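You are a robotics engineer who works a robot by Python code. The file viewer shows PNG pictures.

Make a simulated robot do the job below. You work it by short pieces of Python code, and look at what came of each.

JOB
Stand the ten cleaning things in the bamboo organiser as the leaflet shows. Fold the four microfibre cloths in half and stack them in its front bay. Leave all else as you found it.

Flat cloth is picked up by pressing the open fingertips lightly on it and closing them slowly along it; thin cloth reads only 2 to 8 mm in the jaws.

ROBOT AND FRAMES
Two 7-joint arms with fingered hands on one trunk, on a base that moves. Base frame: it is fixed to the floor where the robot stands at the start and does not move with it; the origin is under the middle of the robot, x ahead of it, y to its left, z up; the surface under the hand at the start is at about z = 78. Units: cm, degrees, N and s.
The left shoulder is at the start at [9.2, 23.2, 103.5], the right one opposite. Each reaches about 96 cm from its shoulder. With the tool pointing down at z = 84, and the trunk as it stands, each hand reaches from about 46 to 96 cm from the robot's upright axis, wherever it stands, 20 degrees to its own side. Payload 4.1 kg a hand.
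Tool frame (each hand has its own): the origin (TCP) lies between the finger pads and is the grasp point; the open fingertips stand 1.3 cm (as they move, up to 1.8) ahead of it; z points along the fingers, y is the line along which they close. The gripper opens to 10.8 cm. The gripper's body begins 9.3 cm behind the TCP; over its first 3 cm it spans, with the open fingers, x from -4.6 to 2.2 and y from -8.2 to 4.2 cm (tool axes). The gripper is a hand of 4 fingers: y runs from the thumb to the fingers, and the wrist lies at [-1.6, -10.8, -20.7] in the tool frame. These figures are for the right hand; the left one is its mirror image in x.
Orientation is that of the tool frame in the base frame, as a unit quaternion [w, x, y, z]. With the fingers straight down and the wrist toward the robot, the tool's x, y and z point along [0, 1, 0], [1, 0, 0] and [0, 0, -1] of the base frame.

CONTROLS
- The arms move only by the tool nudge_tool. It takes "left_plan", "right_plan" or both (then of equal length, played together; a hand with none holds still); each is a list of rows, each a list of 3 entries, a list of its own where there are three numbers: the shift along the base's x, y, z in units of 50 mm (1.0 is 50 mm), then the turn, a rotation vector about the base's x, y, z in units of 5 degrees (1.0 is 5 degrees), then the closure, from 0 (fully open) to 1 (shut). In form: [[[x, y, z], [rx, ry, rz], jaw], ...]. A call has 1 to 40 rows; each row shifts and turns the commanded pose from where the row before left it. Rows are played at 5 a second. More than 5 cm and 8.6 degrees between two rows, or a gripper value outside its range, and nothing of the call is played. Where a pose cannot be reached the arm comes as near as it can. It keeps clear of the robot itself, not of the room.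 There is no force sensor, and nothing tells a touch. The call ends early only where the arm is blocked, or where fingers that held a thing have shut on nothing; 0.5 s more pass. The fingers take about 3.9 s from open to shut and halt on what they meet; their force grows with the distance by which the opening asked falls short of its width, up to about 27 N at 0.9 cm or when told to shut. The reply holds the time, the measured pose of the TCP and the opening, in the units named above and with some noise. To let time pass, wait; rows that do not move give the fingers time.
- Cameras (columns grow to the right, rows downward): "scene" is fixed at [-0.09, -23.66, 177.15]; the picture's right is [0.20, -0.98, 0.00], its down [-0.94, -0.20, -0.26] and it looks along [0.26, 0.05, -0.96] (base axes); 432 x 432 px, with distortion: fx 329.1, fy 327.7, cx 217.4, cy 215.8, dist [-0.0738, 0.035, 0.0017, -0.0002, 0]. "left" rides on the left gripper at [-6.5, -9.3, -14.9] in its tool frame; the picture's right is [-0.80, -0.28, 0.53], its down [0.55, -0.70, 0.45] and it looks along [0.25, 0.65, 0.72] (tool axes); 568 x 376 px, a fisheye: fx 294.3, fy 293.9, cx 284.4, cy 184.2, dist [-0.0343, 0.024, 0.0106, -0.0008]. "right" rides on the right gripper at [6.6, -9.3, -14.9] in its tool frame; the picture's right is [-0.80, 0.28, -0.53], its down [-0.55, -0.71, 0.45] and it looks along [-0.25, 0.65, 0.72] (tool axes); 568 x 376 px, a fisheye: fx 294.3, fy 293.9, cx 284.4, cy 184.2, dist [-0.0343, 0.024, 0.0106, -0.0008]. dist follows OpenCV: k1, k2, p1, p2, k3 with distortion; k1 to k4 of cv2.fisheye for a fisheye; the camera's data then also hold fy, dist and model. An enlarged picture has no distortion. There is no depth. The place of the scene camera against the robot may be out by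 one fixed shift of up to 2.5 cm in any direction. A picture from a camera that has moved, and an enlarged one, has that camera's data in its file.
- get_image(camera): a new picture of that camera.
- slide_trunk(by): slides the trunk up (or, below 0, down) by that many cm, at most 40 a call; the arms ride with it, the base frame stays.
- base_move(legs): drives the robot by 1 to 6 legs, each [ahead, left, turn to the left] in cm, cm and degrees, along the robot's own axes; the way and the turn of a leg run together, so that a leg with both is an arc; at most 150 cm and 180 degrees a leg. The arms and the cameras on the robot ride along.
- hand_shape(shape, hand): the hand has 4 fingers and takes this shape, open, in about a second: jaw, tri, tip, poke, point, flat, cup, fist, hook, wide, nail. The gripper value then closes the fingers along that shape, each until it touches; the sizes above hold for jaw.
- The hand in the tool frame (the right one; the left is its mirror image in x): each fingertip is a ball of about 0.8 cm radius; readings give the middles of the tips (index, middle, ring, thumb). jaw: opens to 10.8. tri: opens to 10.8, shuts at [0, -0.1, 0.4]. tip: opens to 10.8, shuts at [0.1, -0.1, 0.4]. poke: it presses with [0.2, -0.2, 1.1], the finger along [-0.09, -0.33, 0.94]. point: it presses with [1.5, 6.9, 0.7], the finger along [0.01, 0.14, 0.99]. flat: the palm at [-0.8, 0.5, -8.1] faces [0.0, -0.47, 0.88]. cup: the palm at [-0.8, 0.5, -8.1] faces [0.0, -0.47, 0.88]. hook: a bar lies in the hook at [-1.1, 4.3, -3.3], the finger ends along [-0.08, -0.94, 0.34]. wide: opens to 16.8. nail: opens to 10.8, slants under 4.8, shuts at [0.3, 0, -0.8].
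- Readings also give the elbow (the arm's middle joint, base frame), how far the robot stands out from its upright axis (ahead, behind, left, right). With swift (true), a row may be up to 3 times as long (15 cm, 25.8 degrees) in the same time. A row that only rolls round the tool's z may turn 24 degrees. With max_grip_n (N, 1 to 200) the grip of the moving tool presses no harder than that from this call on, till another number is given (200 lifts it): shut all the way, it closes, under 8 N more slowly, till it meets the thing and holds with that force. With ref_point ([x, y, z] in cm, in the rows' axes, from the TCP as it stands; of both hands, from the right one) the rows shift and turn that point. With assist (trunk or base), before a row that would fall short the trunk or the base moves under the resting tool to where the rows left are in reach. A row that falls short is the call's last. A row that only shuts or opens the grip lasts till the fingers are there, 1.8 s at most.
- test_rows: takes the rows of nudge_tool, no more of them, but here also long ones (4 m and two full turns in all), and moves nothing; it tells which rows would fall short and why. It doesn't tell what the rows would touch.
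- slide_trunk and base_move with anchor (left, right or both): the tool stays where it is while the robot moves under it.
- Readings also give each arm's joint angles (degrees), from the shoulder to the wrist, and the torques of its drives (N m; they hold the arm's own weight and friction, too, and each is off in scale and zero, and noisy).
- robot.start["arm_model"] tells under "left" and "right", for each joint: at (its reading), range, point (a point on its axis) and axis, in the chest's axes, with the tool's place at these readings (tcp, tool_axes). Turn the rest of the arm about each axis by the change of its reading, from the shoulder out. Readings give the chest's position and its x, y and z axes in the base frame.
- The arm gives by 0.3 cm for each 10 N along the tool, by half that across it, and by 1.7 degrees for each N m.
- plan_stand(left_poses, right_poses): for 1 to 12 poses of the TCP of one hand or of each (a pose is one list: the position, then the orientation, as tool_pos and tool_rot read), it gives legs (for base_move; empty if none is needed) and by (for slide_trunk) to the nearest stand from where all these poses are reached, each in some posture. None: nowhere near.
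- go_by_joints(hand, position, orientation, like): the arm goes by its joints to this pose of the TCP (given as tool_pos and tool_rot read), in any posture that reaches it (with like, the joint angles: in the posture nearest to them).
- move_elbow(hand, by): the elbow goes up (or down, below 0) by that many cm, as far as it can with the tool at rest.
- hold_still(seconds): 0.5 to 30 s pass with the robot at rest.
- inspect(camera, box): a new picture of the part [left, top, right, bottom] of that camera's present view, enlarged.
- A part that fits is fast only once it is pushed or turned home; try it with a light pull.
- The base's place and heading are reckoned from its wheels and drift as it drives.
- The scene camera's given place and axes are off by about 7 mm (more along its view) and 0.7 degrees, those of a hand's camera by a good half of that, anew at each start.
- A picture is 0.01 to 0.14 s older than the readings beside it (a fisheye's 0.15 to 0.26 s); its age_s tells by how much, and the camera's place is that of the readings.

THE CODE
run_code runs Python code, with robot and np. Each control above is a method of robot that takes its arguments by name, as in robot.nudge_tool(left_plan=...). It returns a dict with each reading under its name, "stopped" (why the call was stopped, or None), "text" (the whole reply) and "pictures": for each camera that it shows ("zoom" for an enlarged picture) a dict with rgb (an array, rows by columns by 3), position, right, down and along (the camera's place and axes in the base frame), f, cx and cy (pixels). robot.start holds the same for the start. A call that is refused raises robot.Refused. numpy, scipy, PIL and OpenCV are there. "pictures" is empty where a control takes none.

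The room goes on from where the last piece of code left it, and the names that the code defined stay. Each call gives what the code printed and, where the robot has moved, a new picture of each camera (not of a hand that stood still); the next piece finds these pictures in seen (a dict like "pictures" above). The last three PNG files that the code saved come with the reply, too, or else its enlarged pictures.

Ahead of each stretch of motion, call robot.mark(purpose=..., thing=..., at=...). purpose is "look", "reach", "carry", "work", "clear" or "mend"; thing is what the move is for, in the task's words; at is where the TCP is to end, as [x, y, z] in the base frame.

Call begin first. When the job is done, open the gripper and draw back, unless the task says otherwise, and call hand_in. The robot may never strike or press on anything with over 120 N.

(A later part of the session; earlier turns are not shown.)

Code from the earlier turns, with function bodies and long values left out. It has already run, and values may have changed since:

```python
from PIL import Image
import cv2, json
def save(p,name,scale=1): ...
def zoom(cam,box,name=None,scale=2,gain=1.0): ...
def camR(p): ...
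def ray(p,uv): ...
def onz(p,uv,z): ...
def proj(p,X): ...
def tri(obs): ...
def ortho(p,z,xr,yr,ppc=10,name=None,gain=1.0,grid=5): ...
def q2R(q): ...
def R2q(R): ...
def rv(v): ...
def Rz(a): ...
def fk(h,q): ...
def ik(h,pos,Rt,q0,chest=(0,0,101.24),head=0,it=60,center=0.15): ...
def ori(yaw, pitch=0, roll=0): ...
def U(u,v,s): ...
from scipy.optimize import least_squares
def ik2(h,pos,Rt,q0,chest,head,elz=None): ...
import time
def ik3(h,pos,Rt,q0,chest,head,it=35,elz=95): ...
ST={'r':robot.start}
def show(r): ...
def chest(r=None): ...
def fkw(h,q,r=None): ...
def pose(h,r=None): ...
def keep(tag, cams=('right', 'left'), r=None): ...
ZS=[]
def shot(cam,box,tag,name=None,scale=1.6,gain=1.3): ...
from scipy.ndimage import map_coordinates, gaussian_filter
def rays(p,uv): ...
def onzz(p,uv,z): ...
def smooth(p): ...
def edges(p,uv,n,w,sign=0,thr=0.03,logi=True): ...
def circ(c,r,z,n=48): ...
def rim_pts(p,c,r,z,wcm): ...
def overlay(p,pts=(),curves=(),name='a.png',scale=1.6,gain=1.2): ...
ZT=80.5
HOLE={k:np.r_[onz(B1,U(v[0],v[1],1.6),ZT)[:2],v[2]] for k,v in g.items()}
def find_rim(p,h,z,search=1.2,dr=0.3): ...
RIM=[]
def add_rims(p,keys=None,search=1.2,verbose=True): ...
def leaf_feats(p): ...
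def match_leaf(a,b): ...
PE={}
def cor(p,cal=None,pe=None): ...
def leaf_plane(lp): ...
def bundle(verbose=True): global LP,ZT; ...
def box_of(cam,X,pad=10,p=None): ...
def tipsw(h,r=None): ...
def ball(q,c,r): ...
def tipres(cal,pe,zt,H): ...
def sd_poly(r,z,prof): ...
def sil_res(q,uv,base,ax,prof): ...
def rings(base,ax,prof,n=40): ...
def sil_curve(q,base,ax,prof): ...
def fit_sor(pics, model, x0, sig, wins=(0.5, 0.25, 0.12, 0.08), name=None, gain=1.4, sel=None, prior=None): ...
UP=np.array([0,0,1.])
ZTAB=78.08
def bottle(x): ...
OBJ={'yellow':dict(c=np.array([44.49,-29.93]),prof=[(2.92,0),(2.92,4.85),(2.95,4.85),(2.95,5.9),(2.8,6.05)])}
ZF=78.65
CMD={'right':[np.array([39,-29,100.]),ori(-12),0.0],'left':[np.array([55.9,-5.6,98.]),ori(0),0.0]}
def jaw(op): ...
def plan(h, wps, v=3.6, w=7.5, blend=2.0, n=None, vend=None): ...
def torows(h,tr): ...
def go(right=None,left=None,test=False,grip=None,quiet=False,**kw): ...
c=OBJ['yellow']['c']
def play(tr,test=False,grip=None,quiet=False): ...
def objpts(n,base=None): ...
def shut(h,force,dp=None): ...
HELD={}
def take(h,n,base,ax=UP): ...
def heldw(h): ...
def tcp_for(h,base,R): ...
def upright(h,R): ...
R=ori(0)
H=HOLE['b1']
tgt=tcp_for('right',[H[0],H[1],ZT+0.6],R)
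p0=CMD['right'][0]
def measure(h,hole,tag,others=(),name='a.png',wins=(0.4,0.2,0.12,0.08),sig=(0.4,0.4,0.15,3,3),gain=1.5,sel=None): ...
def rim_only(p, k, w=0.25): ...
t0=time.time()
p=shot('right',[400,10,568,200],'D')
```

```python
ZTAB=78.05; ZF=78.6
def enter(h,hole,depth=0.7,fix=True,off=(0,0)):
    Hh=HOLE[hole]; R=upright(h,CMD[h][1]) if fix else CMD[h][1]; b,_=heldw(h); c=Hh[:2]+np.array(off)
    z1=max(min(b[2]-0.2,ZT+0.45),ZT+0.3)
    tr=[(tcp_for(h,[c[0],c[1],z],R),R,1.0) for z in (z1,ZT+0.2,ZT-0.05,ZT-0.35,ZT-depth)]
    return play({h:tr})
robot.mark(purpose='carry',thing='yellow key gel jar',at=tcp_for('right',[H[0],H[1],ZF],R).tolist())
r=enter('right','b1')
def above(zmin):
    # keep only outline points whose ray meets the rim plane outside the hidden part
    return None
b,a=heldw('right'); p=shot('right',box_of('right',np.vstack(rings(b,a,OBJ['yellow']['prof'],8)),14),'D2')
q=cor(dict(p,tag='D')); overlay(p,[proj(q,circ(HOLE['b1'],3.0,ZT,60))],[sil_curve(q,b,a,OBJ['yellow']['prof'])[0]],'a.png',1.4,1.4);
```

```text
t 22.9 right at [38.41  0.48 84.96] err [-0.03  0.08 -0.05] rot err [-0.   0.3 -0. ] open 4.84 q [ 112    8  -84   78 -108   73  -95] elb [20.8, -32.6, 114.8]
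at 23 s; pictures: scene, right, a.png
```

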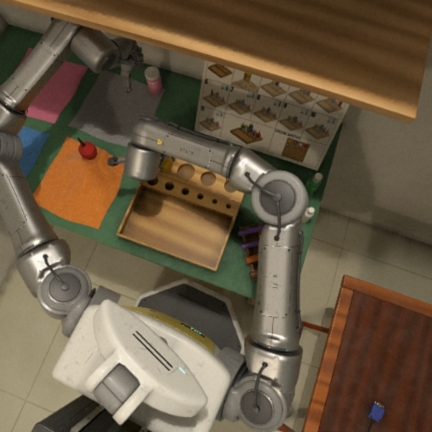

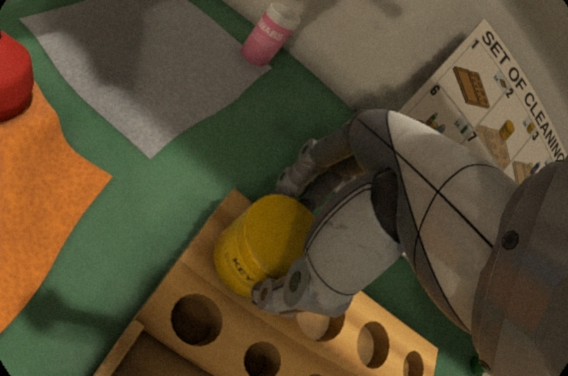

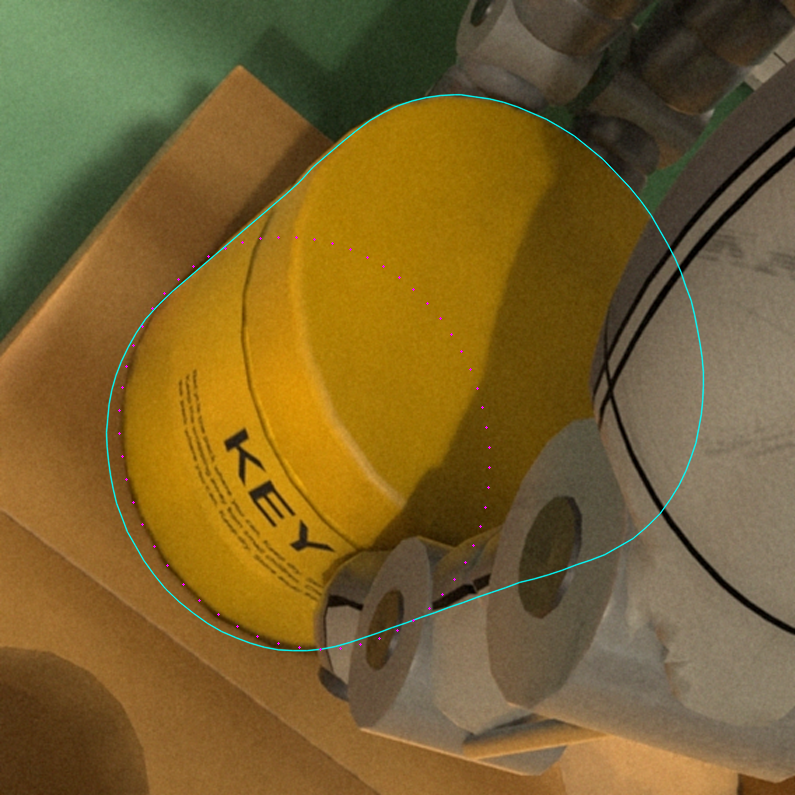

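```python
def seat(h,over=0.15):
    b,_=heldw(h); p,R,_=CMD[h]; dz=ZF-over-b[2]; t0=np.array(ST['r'][h+'_joint torques'])
    r=play({h:[(p+[0,0,dz*s],R,1.0) for s in (0.25,0.55,0.8,0.93,1.0)]}); print('dtorque',np.array(r[h+'_joint torques'])-t0); return r
def release(h,op):
    p,R,_=CMD[h]; return play({h:[(p,R,jaw(op))]})
r=seat('right')
robot.mark(purpose='clear',thing='yellow key gel jar',at=(CMD['right'][0]+[0,0,5]).tolist())
r=release('right',7.6)
c=OBJ['blue']['c']; p0=CMD['right'][0]
robot.mark(purpose='reach',thing='blue air can',at=[c[0],c[1],88.5])
r=go([(p0+[0,0,6],None,None),([c[0]+1,c[1]+8,96],ori(0),None),([c[0],c[1],96],None,None),([c[0],c[1],92.5],None,None)],v=3.6)
o=OBJ['blue']; p=shot('right',box_of('right',objpts('blue'),14),'E'); ps=shot('scene',[140,140,200,200],'B','b.png',1.5,1.2)
x=fit_sor([p,ZS[1]],lambda x,p:(np.array([x[0],x[1],ZTAB]),UP,[(x[2],0),(x[2],x[3]),(1.3,x[4]),(1.1,x[4]),(1.1,x[5]-.1),(1.0,x[5])]),[c[0],c[1],2.6,11.3,12.9,14.7],[.5,.5,.1,.5,.3,.5],wins=(0.3,0.15,0.08),name='a.png')
```

```text
t 24.4 right at [38.39  0.46 83.7 ] err [-0.05  0.06  0.34] rot err [0.1 0.2 0.2] open 4.86 q [ 111    8  -85   78 -109   72  -94] elb [21.0, -32.5, 114.1]
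dtorque [-2.12 -3.   -2.06  1.33  0.46  0.23 -0.07]
t 25.9 right at [38.39  0.46 83.34] err [-0.05  0.06 -0.02] rot err [-0.   0.3  0.1] open 7.61 q [ 110    8  -85   78 -109   72  -94] elb [21.0, -32.4, 113.9]
t 29.2 right at [ 32.56 -34.31  92.45] err [-0.03  0.05 -0.05] rot err [-0.1  0.2  0. ] open 7.61 q [ 104   63  -82  115 -102   68 -114] elb [6.3, -65.1, 118.2]
fit [ 32.65 -34.25   2.64  10.77  12.88  14.31] inliers [(82, 94), (79, 101)]
at 29 s; pictures: scene, right, b.png, a.png
```

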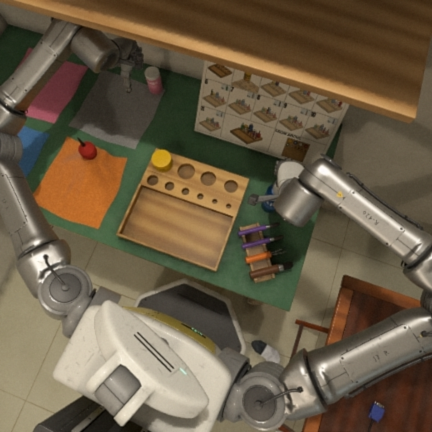

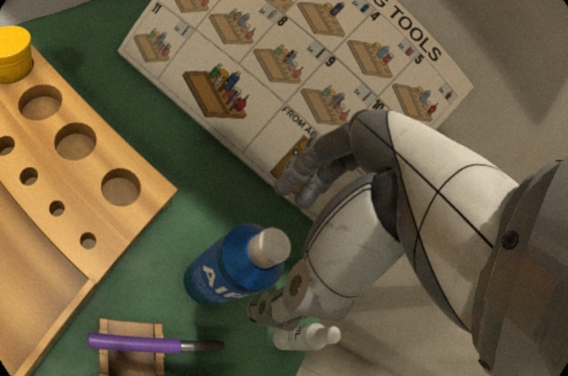

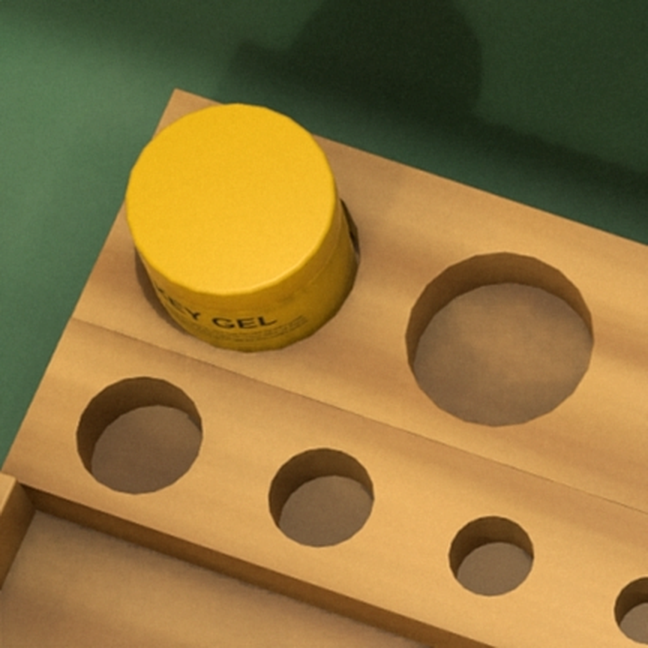

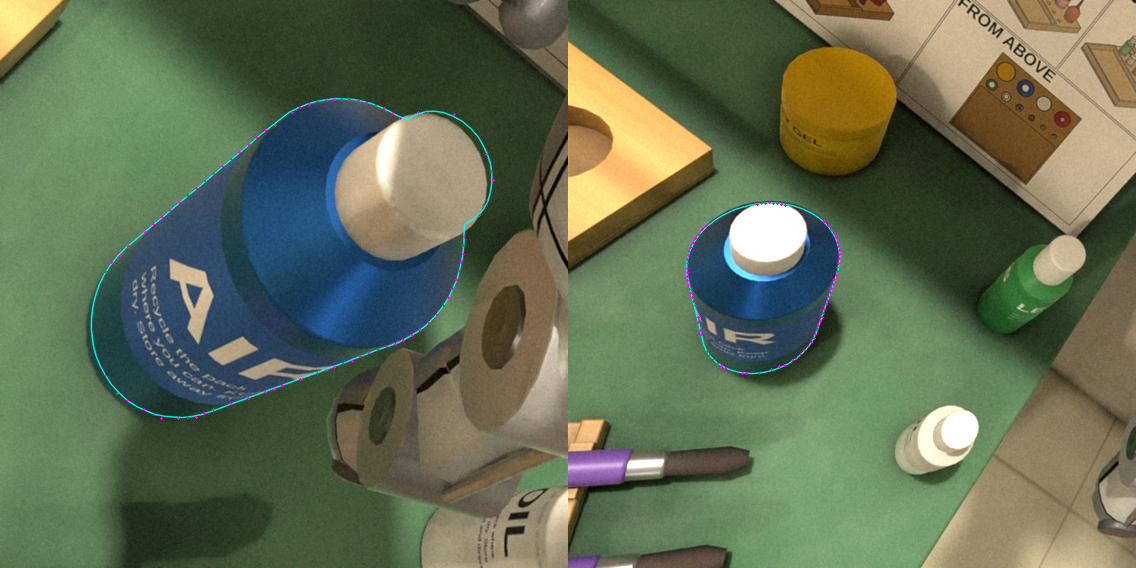

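```python
ZF=78.78
OBJ['blue']=dict(c=x[:2].copy(),prof=[(2.62,0),(2.62,10.8),(1.3,12.6),(1.08,12.6),(1.08,14.25),(0.98,14.35)])
p=shot('right',[0,20,190,290],'E'); add_rims(p,['b2','b3','b4','f2','f3','f4','f5','f6'],search=0.4)
p=shot('right',[110,0,380,170],'E'); print(match_leaf(p,ZS[0]),match_leaf(p,ZS[4]))
EB=shot('right',[60,290,250,376],'E'); EW=shot('right',box_of('right',objpts('white'),10),'E')
c=OBJ['blue']['c']
r=go([([c[0],c[1],88.1],None,jaw(7.0))],v=2.5)
r=shut('right',18)
take('right','blue',np.r_[c,ZTAB])
R=ori(0); H=HOLE['b2']; tgt=tcp_for('right',[H[0],H[1],ZT+0.7],R)
robot.mark(purpose='carry',thing='blue air can',at=tcp_for('right',[H[0],H[1],ZF],R).tolist())
p0=CMD['right'][0]
r=go([(p0+[0,0.3,5.8],None,None),(tgt+[-0.3,-2,2.5],R,None),(tgt,None,None)],v=3.0)
def local(h,tag,keys,boxes=None,search=0.4):
    # correct this camera pose by the free rims in view
    X=np.vstack([circ(HOLE[k],HOLE[k][2],ZT,8) for k in keys]); p=shot(h,box_of(h,X,8),tag); n0=len(RIM); add_rims(p,keys,search,verbose=False); obs=RIM[n0:]
    if not obs: print('no rims'); return
    def f(e):
        q=cor(p,None,{(h,tag):e}); o=[]
        for _,k,uv in obs:
            W=onzz(q,uv[::2],ZT); o.append((np.hypot(W[:,0]-HOLE[k][0],W[:,1]-HOLE[k][1])-HOLE[k][2])/0.04)
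        r=np.concatenate(o); return np.r_[np.sign(r)*np.sqrt(np.log1p(r*r)),e/np.r_[[0.1]*3,[0.08]*3]]
    e=least_squares(f,np.zeros(6)).x; PE[(h,tag)]=e; print('rims',[k for _,k,_ in obs],'pose error',e)
local('right','F',['f1','f2','f3','f4','f5','b3','b4'])
pics=measure('right','b2','F')
```

```text
right E [('b2', [37.18, -7.25, 2.68]), ('b3', [36.15, -14.3, 2.38]), ('b4', [35.09, -21.55, 2.09]), ('f2', [31.45, -3.41, 1.48]), ('f3', [30.7, -8.5, 1.19]), ('f4', [30.01, -13.2, 0.99]), ('f5', [29.35, -17.71, 0.79]), ('f6', [28.72, -22.02, 0.8])]
357 389
t 30.4 right at [ 32.68 -34.22  88.09] err [ 0.03  0.03 -0.01] rot err [-0.1  0.2 -0. ] open 6.98 q [ 100   62  -83  117 -108   66 -110] elb [7.5, -65.1, 116.1]
t 32.5 right at [ 32.69 -34.23  88.1 ] err [0.04 0.02 0.  ] rot err [-0.1  0.2 -0. ] open 4.16 q [ 100   62  -83  117 -108   66 -110] elb [7.5, -65.1, 116.1]
tips [[1.01, 2.56, 0.4], [-0.99, 2.67, 0.37], [-2.75, -0.65, -6.55], [-0.28, -3.36, 0.3]]
t 35.8 right at [37.36 -7.06 91.57] err [-0.01  0.01  0.02] rot err [-0.1  0.2  0. ] open 4.12 q [ 113   22  -81   88 -103   75  -99] elb [19.4, -40.6, 119.0]
rims ['f1', 'f2', 'f3', 'f4', 'f5', 'b3', 'b4'] pose error [-0.03 -0.01 -0.02 -0.02  0.01 -0.05]
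fit [-0.03 -0.01 -0.08  0.97  1.43] inliers [(70, 81)]
bottom [37.09 -6.91 81.42] off hole [-0.29  0.16] above top 0.62 tilt [ 1.4 -1. ]
at 36 s; pictures: scene, right, a.png
```

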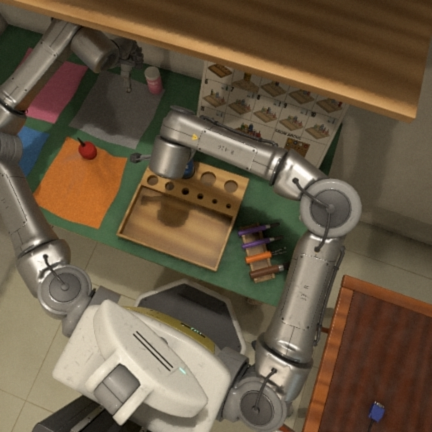

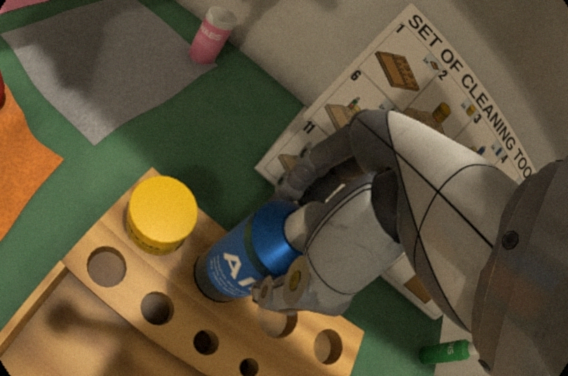

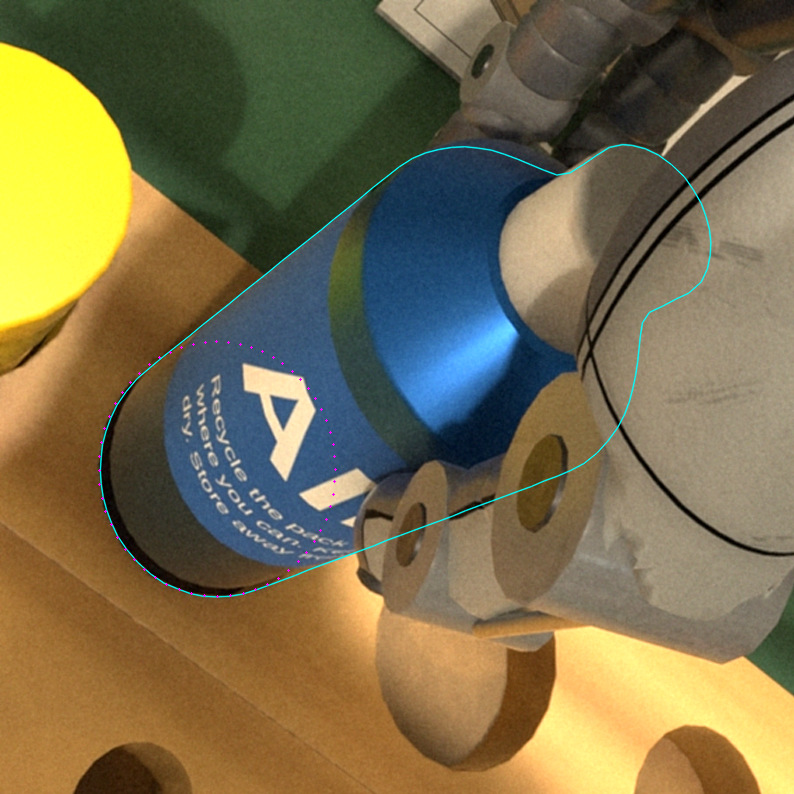

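```python
def edges(p,uv,n,w,sign=0,thr=0.03,logi=True):
    im=smooth(p); H,W=im.shape[:2]; s=np.arange(-w-1,w+1.01,0.5)
    ok=(uv[:,0]>w+2)&(uv[:,0]<W-w-3)&(uv[:,1]>w+2)&(uv[:,1]<H-w-3)
    P=uv[:,None,:]+s[None,:,None]*n[:,None,:]
    V=np.stack([map_coordinates(im[...,c],[P[...,1],P[...,0]],order=1,mode='nearest') for c in range(3)],-1)
    G=V[:,2:]-V[:,:-2]
    g0=np.linalg.norm(G,axis=-1) if sign==0 else sign*G.sum(-1)/1.7
    g=g0
    if 'mask' in p and sign==0: g=g0*map_coordinates(p['mask'],[P[:,1:-1,1],P[:,1:-1,0]],order=0,mode='nearest')
    ss=s[1:-1]; k=np.argmax(g[:,1:-1],1)+1; i=np.arange(len(uv))
    a,b,c=g0[i,k-1],g0[i,k],g0[i,k+1]; off=np.clip(0.5*(a-c)/np.minimum(a-2*b+c,-1e-6),-1,1)*0.5
    ok&=(g[i,k]>thr*(np.linalg.norm(V,axis=-1).mean(1)+10))&(b>=a)&(b>=c)
    return uv+(ss[k]+off)[:,None]*n, ok
def rim_mask(p,hole,wpx=7):
    m=np.ones(p['rgb'].shape[:2],np.uint8); Hh=HOLE[hole]
    for dr in (0,0.05,0.1,0.15):
        cv2.polylines(m,[np.round(proj(cor(p),circ(Hh,Hh[2]+dr,ZT,60))).astype(np.int32)],True,0,wpx)
    p['mask']=m
def measure(h,hole,tag,others=(),name='a.png',wins=(0.4,0.2,0.12,0.08),sig=(0.4,0.4,0.15,3,3),gain=1.5,sel=None,piv=0.7):
    b,a=heldw(h); prof=OBJ[HELD[h]['n']]['prof']; Hh=HOLE[hole]
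    X=np.vstack(rings(b,a,prof,8)+[circ(Hh,Hh[2],ZT,8)])
    pics=[shot(h,box_of(h,X,14),tag)]+[shot(o,box_of(o,X,8),'x' if o!='scene' else 'B') for o in others]
    for pp in pics: rim_mask(pp,hole,6 if pp['cam']==h else 3)
    def model(x,p): 
        a2=rv([x[3],x[4],0])@a; return b+x[:3]+(a-a2)*prof[-1][1]*piv,a2,prof
    x=fit_sor(pics,model,np.zeros(5),sig,wins=wins,sel=sel)
    b2,a2,_=model(x,None); p,R=CMD[h][:2]; HELD[h]['b']=R.T@(b2-p); HELD[h]['a']=R.T@a2
    ims=[]
    for pp in pics:
        q=cor(pp); ims.append(overlay(pp,[proj(q,circ(Hh,Hh[2],ZT,60)),sil_curve(q,b2,a2,prof)[0]],[],None,(1.6 if pp['cam']!='scene' else 1.6*568/432),gain)[:906,:906])
    Image.fromarray(np.hstack(ims)).save(name)
    print('bottom',b2,'off hole',b2[:2]-Hh[:2],'above top',round(b2[2]-ZT,2),'tilt',np.degrees(a2[:2]).round(1))
    return pics
HELD['right']['b']=ori(0).T@(np.r_[c,ZTAB]-np.array([c[0],c[1],88.1])); HELD['right']['a']=ori(0).T@UP
pics=measure('right','b2','F',gain=1.8)
```

```text
fit [-0.09  0.02  0.1   0.24  0.07] inliers [(65, 72)]
bottom [37.27 -7.01 81.59] off hole [-0.1   0.06] above top 0.8 tilt [ 0.1 -0.2]
at 36 s; pictures: a.png
```

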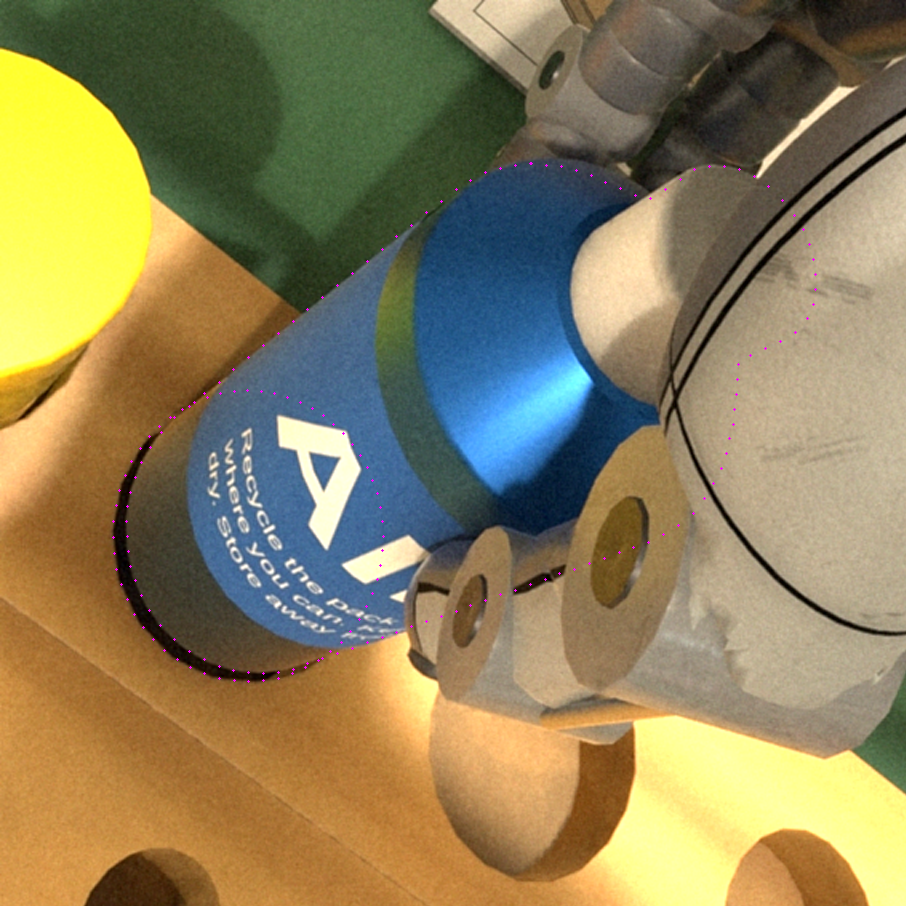

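```python
Xp=np.array([[x,y,z] for x in (63,69) for y in (9,16) for z in (78,88)]); Xb=np.array([[x,y,z] for x in (33,41) for y in (23,31) for z in (78,91)])
PK=[shot('left',box_of('left',Xp,8),'C','a.png',1.3,1.8),shot('right',box_of('right',Xp,8),'F','b.png',1.3,1.6),shot('scene',box_of('scene',Xp,4),'B','c.png',1.5,1.6)]
BL=[shot('right',box_of('right',Xb,8),'F'),shot('scene',box_of('scene',Xb,4),'B')]
def insert(h,hole,over=0.12,off=(0,0),fix=True):
    r=enter(h,hole,off=off,fix=fix); e=pose(h)[0]-CMD[h][0]
    if e[2]>0.15: raise RuntimeError('may stand on the rim')
    return seat(h,over)
r=insert('right','b2')
```

```text
t 37.3 right at [37.42 -7.05 90.01] err [-0.04  0.04 -0.04] rot err [ 0.2  0.1 -0. ] open 4.12 q [ 112   21  -82   89 -104   74  -98] elb [19.7, -40.5, 118.2]
t 38.8 right at [37.44 -7.07 88.87] err [-0.02  0.02  0.25] rot err [ 0.2  0.3 -0. ] open 4.12 q [ 111   21  -83   89 -105   74  -97] elb [20.0, -40.5, 117.6]
dtorque [-2.14 -2.1  -2.04  0.92  0.33  0.27 -0.1 ]
at 39 s; pictures: scene, right, a.png, b.png, c.png
```

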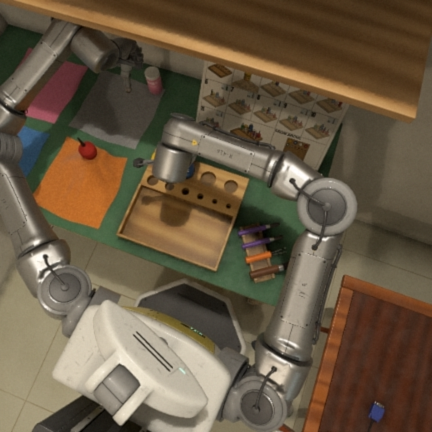

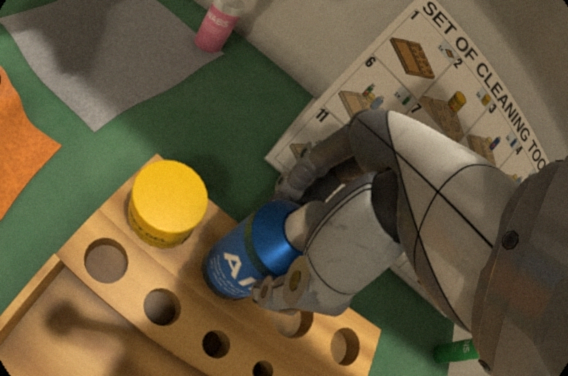

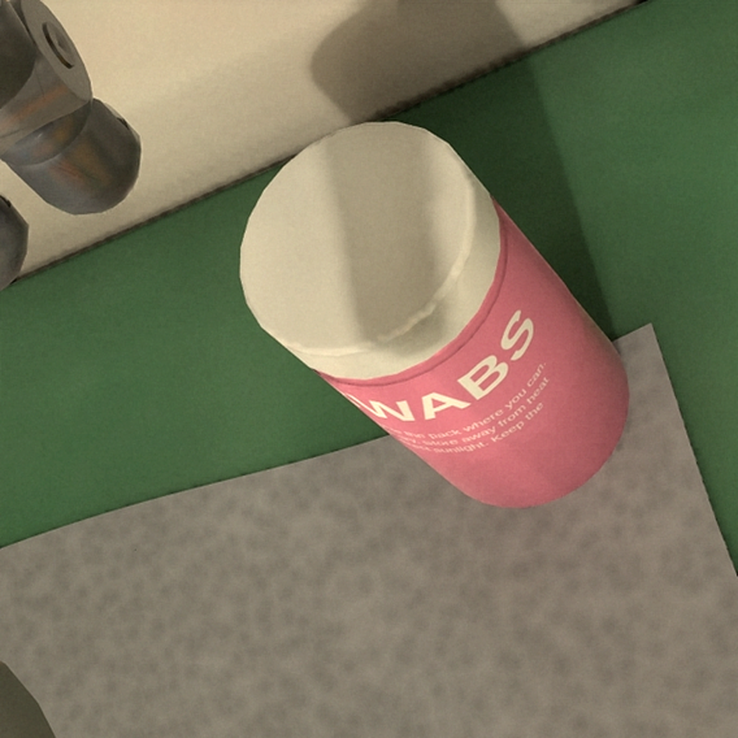

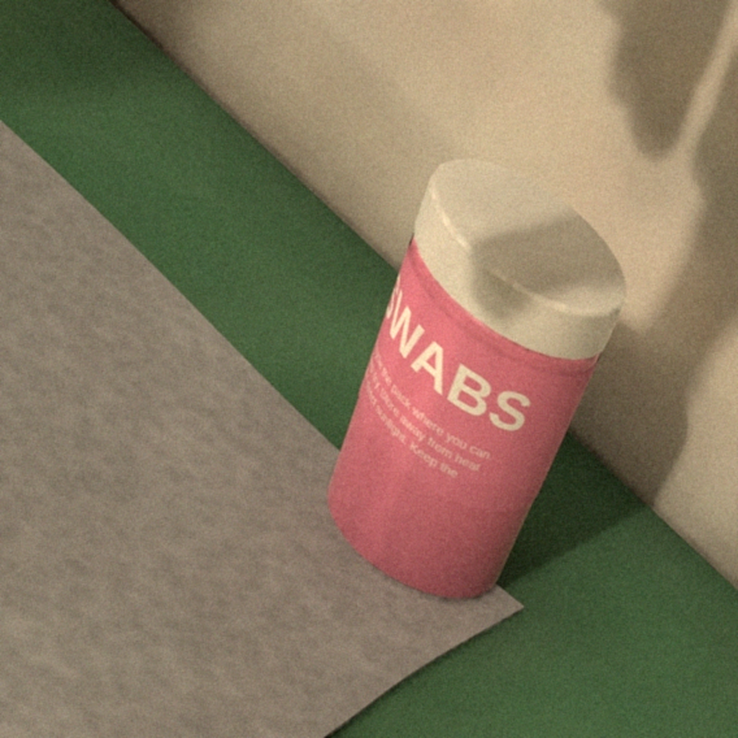

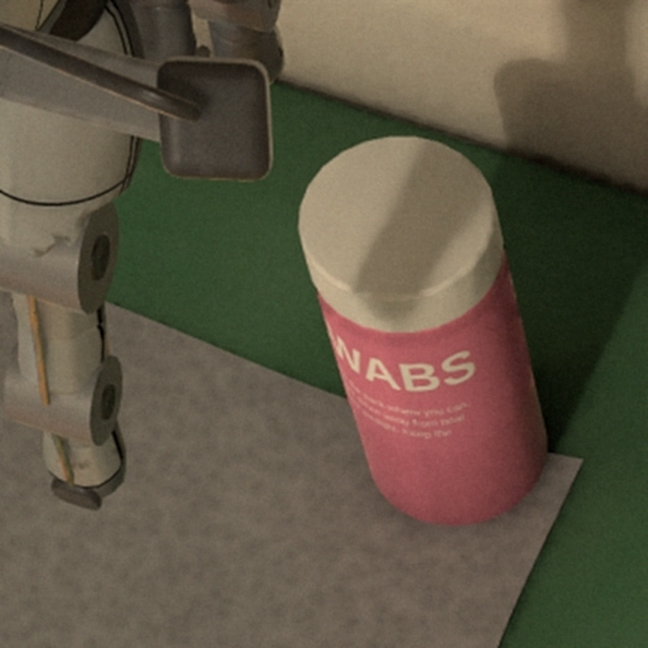

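```python
X,res=tri([(cor(PK[0]),U(358,235,1.3)),(cor(PK[1]),U(527,233,1.3)),(cor(PK[2]),U(397,216,1.5))]); print(X,res)
def tub(r,h): return [(r,0),(r,h-1.3),(r+0.03,h-1.3),(r+0.03,h-0.12),(r-0.1,h)]
x=fit_sor(PK,lambda x,p:(np.array([x[0],x[1],x[2]]),rv([x[5],x[6],0])@UP,tub(x[3],x[4])),[X[0],X[1],78.2,2.32,X[2]-78.2,0,0],[1,1,.5,.1,1,2,2],wins=(0.5,0.25,0.12,0.08),name='a.png',gain=1.6)
OBJ['pink']=dict(c=x[:2].copy(),z=x[2],prof=tub(x[3],x[4]),ax=rv([x[5],x[6],0])@UP)
overlay(BL[0],name='b.png',scale=1.3,gain=1.3); overlay(BL[1],name='c.png',scale=1.5,gain=1.3);
```

```text
[66.78 10.76 86.72] [0.07 0.12 0.09]
fit [66.92 10.8  78.15  2.33  8.53  0.12 -0.05] inliers [(91, 112), (89, 95), (107, 112)]
at 39 s; pictures: a.png, b.png, c.png
```

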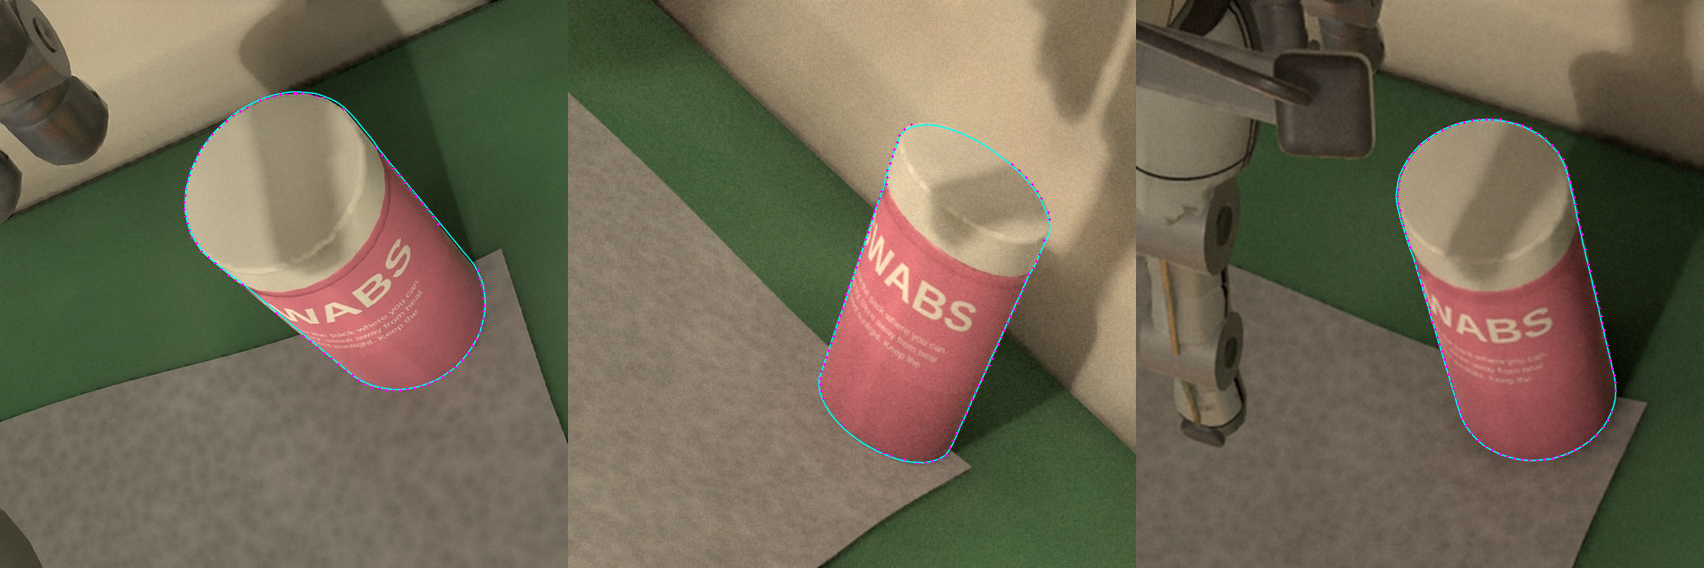

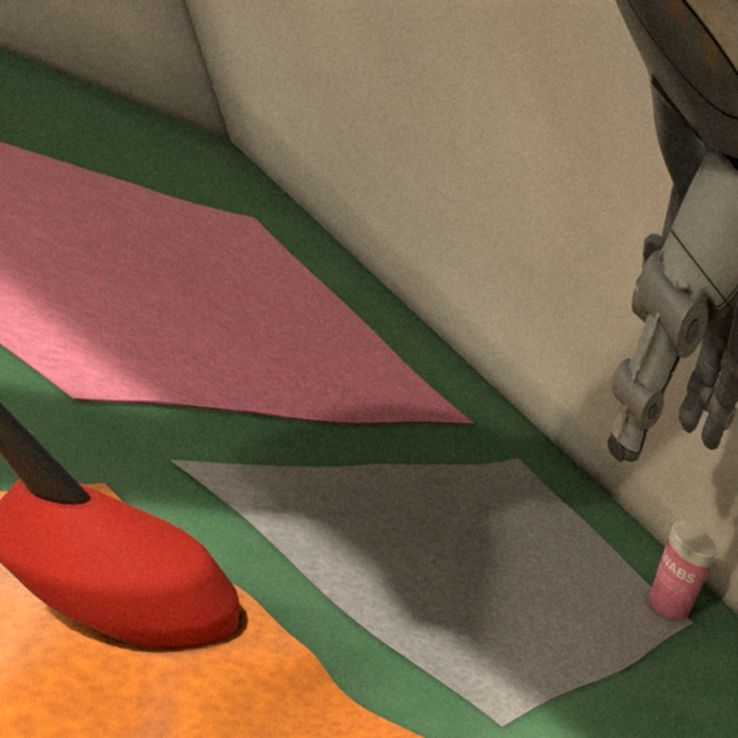

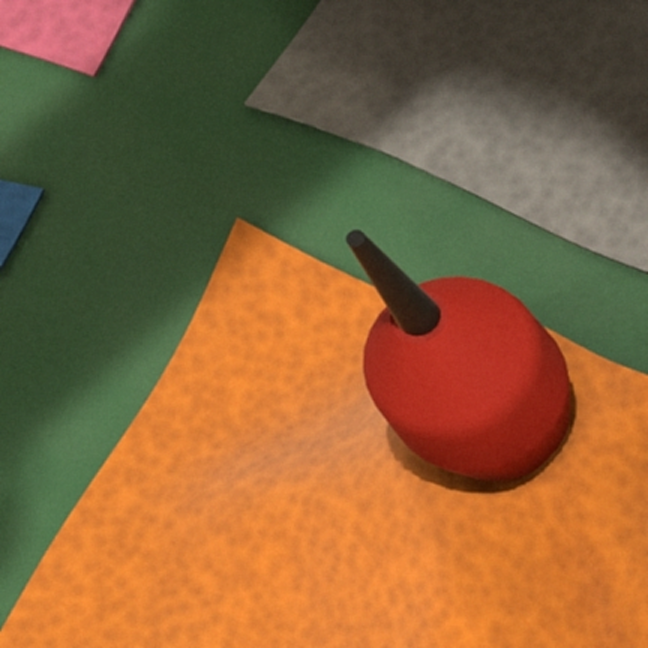

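```python
robot.mark(purpose='clear',thing='blue air can',at=(CMD['right'][0]+[0,0,6]).tolist())
r=release('right',7.0)
cp=OBJ['pink']['c']; cg=OBJ['green']['c']; p0=CMD['right'][0]
robot.mark(purpose='reach',thing='pink swab tub',at=[cp[0],cp[1],85.4])
wr=[(p0+[0,0,7.5],None,None),([cg[0]-1,cg[1]+6,97],ori(-5),jaw(6)),([cg[0],cg[1],94],None,None)]
wl=[([cp[0]-0.3,cp[1],92],ori(5),jaw(7.0)),([cp[0],cp[1],88],None,None),([cp[0],cp[1],85.4],None,None)]
r=go(wr,wl,v=3.6)
o=OBJ['pink']; p=shot('left',box_of('left',objpts('pink'),20),'G')
overlay(p,[sil_curve(cor(p),np.r_[cp,o['z']],UP,o['prof'])[0]],[],'a.png',1.4,1.8);
p=shot('right',box_of('right',objpts('green'),14),'G','b.png',1.4,1.6); GG=p
```

```text
t 40.2 right at [37.43 -7.07 88.59] err [-0.03  0.02 -0.03] rot err [ 0.2  0.3 -0. ] open 7.24 q [ 111   21  -83   89 -106   74  -96] elb [20.0, -40.4, 117.5]
t 43.7 right at [ 39.87 -45.58  94.  ] err [-0.05 -0.03  0.  ] rot err [0.1 0.2 0.1] open 6.1 q [  98   69  -80   98  -97   65 -133] elb [3.5, -68.1, 115.8]
t 43.7 left at [66.81 10.65 85.51] err [-0.11 -0.15  0.11] rot err [ 0.3  0.  -0.1] open 7.02 q [  69   64  -50   64 -117   70 -147] elb [27.4, 28.8, 102.7]
at 44 s; pictures: scene, right, left, a.png, b.png
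```

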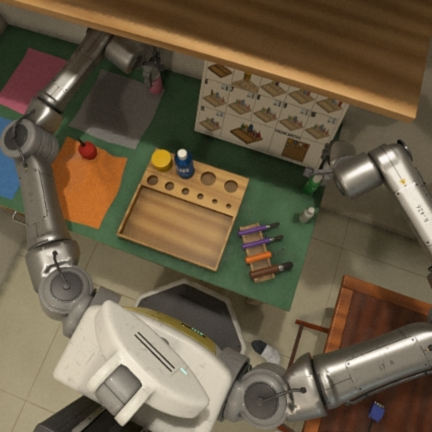

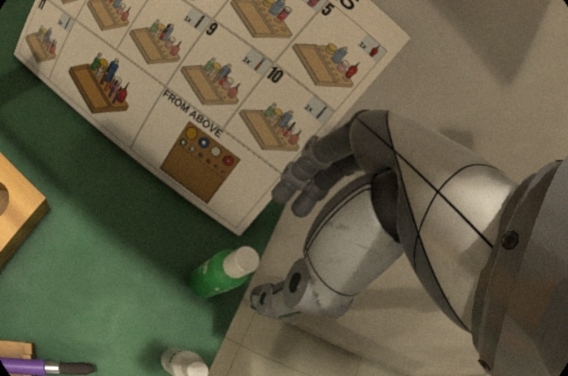

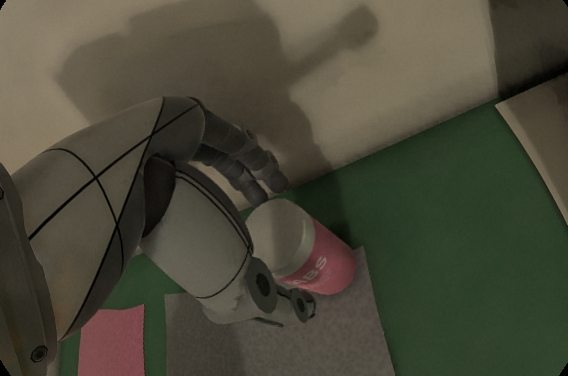

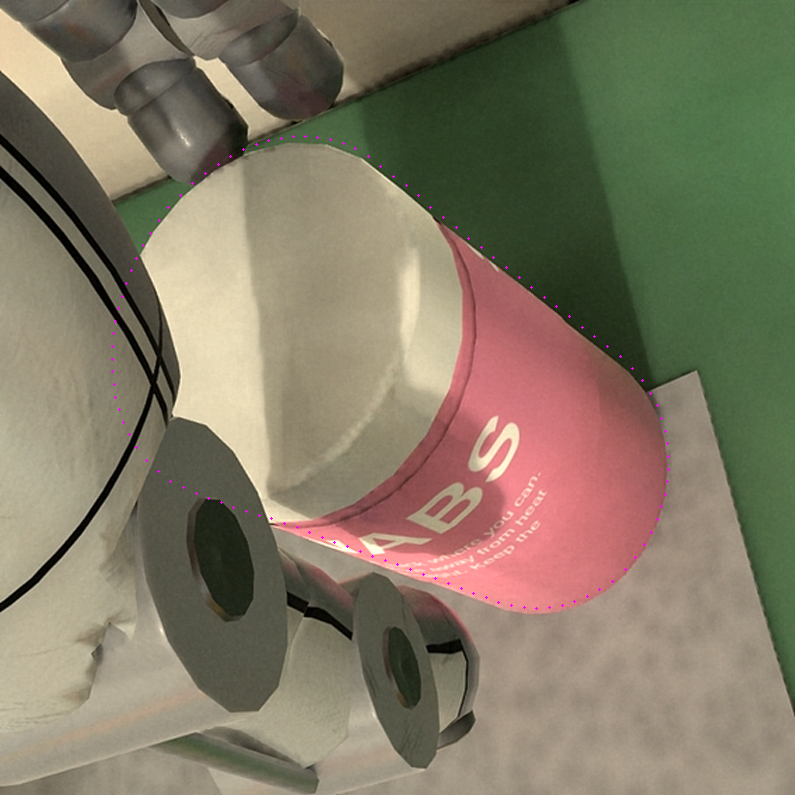

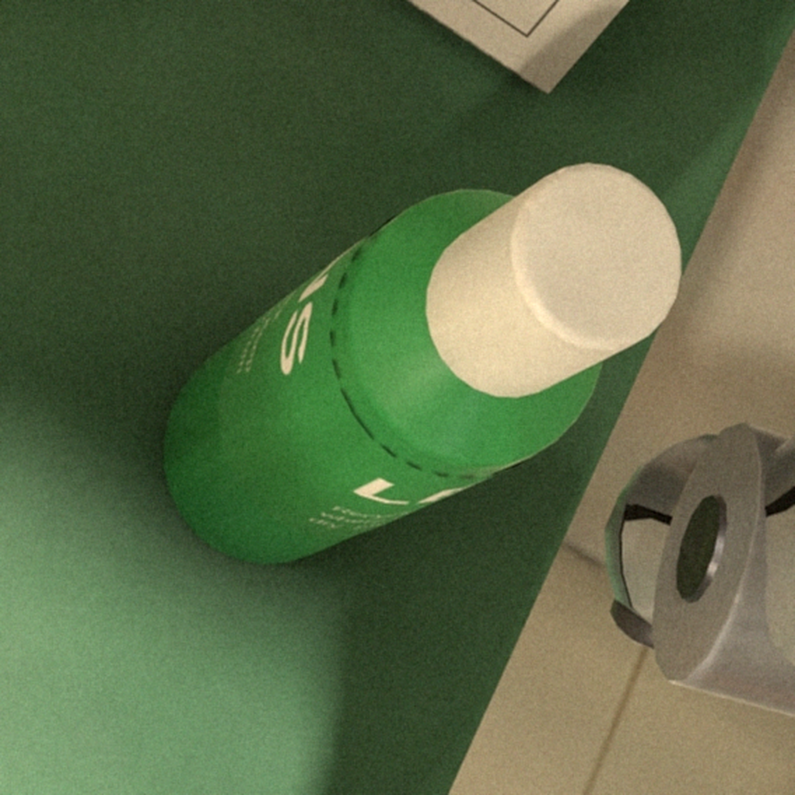

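```python
CMD['left'][0]=CMD['left'][0]+[-0.11,-0.12,0.08]; CMD['left'][1]=rv([0.25,0,-0.1])@CMD['left'][1]
r=shut('left',15)
take('left','pink',np.r_[cp+[-0.08,0],OBJ['pink']['z']])
R=ori(-5); H=HOLE['b3']; tgt=tcp_for('left',[H[0],H[1],ZT+0.8],R)
robot.mark(purpose='carry',thing='pink swab tub',at=tcp_for('left',[H[0],H[1],ZF],R).tolist())
p0=CMD['left'][0]
r=go(left=[(p0+[-0.3,0,4],None,None),([51,5,92.5],ori(0),None),([47,-9,92.5],R,None),([42,-15.5,92],None,None),(tgt+[0.2,-0.2,2.2],None,None),(tgt,None,None)],v=3.2)
local('left','H',['f2','f3','f4','f5','f6','b4'])
pics=measure('left','b3','H',gain=1.8)
```

```text
t 45.8 left at [66.81 10.65 85.51] err [-0.   -0.03  0.03] rot err [-0.1  0.2  0. ] open 3.85 q [  69   64  -50   64 -117   70 -147] elb [27.4, 28.8, 102.7]
tips [[-0.92, 2.48, 0.41], [0.9, 2.53, 0.38], [2.72, -0.7, -6.47], [0.24, -2.9, 0.39]]
t 50.8 left at [ 36.28 -14.28  88.93] err [-0.01  0.02 -0.  ] rot err [0.  0.2 0.1] open 3.85 q [  82   54  -55  119 -117  100  -96] elb [31.1, 21.0, 106.3]
rims ['f2', 'f3', 'f4', 'f5', 'f6', 'b4'] pose error [-0.02 -0.08 -0.01  0.01  0.02 -0.02]
fit [-0.03 -0.09  0.05  0.74 -0.42] inliers [(73, 75)]
bottom [ 36.35 -14.23  81.64] off hole [ 0.02 -0.02] above top 0.85 tilt [-0.4 -0.5]
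at 51 s; pictures: scene, left, a.png
```

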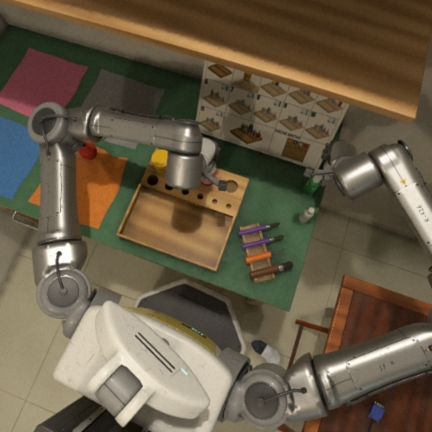

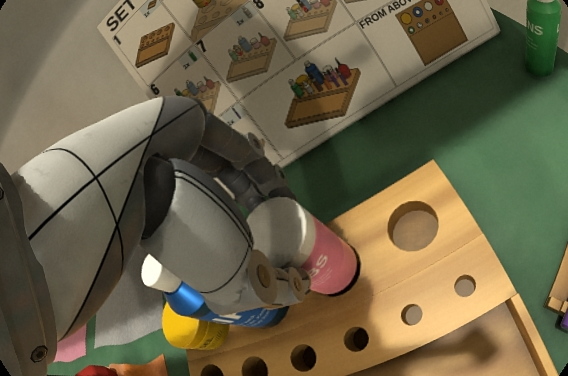

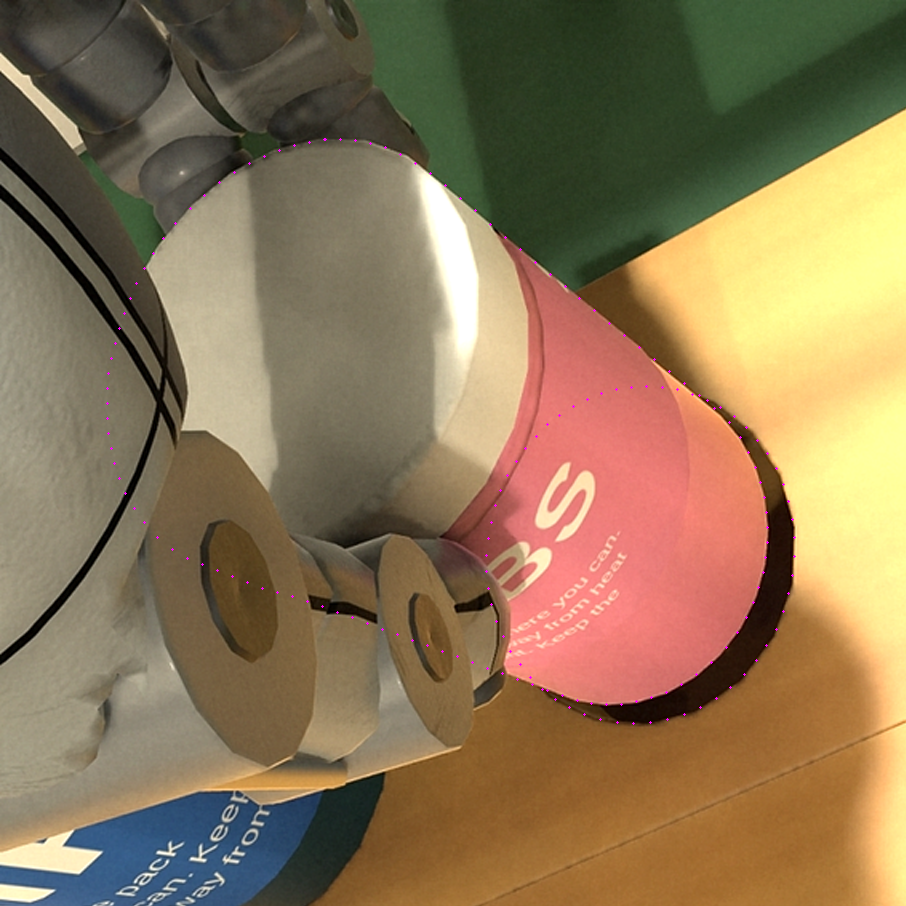

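```python
ZF=78.85
r=insert('left','b3')
Xb=np.array([[x,y,z] for x in (34,41) for y in (22,30) for z in (78,91)])
p=shot('left',box_of('left',Xb,4),'H2','a.png',1.5,1.5); BL.append(p)
overlay(ZS[5],name='b.png',scale=1.6,gain=1.5)
print(*tri([(cor(BL[1]),U(356,238,1.5)),(cor(ZS[5]),(173,556))]))
```

```text
t 52.3 left at [ 36.31 -14.17  87.45] err [-0.01  0.05  0.06] rot err [ 0.1 -0.3  0.1] open 3.85 q [  80   54  -56  120 -118   99  -95] elb [31.0, 21.3, 105.5]
t 53.8 left at [ 36.32 -14.17  86.16] err [0.   0.05 0.14] rot err [ 0.1 -0.3  0.1] open 3.85 q [  79   54  -57  120 -120   99  -95] elb [31.1, 21.4, 104.7]
dtorque [-1.39  0.35 -0.61 -0.42 -0.06 -0.03  0.03]
[37.05 23.88 91.35] [0.03 0.03]
at 54 s; pictures: scene, left, a.png, b.png
```

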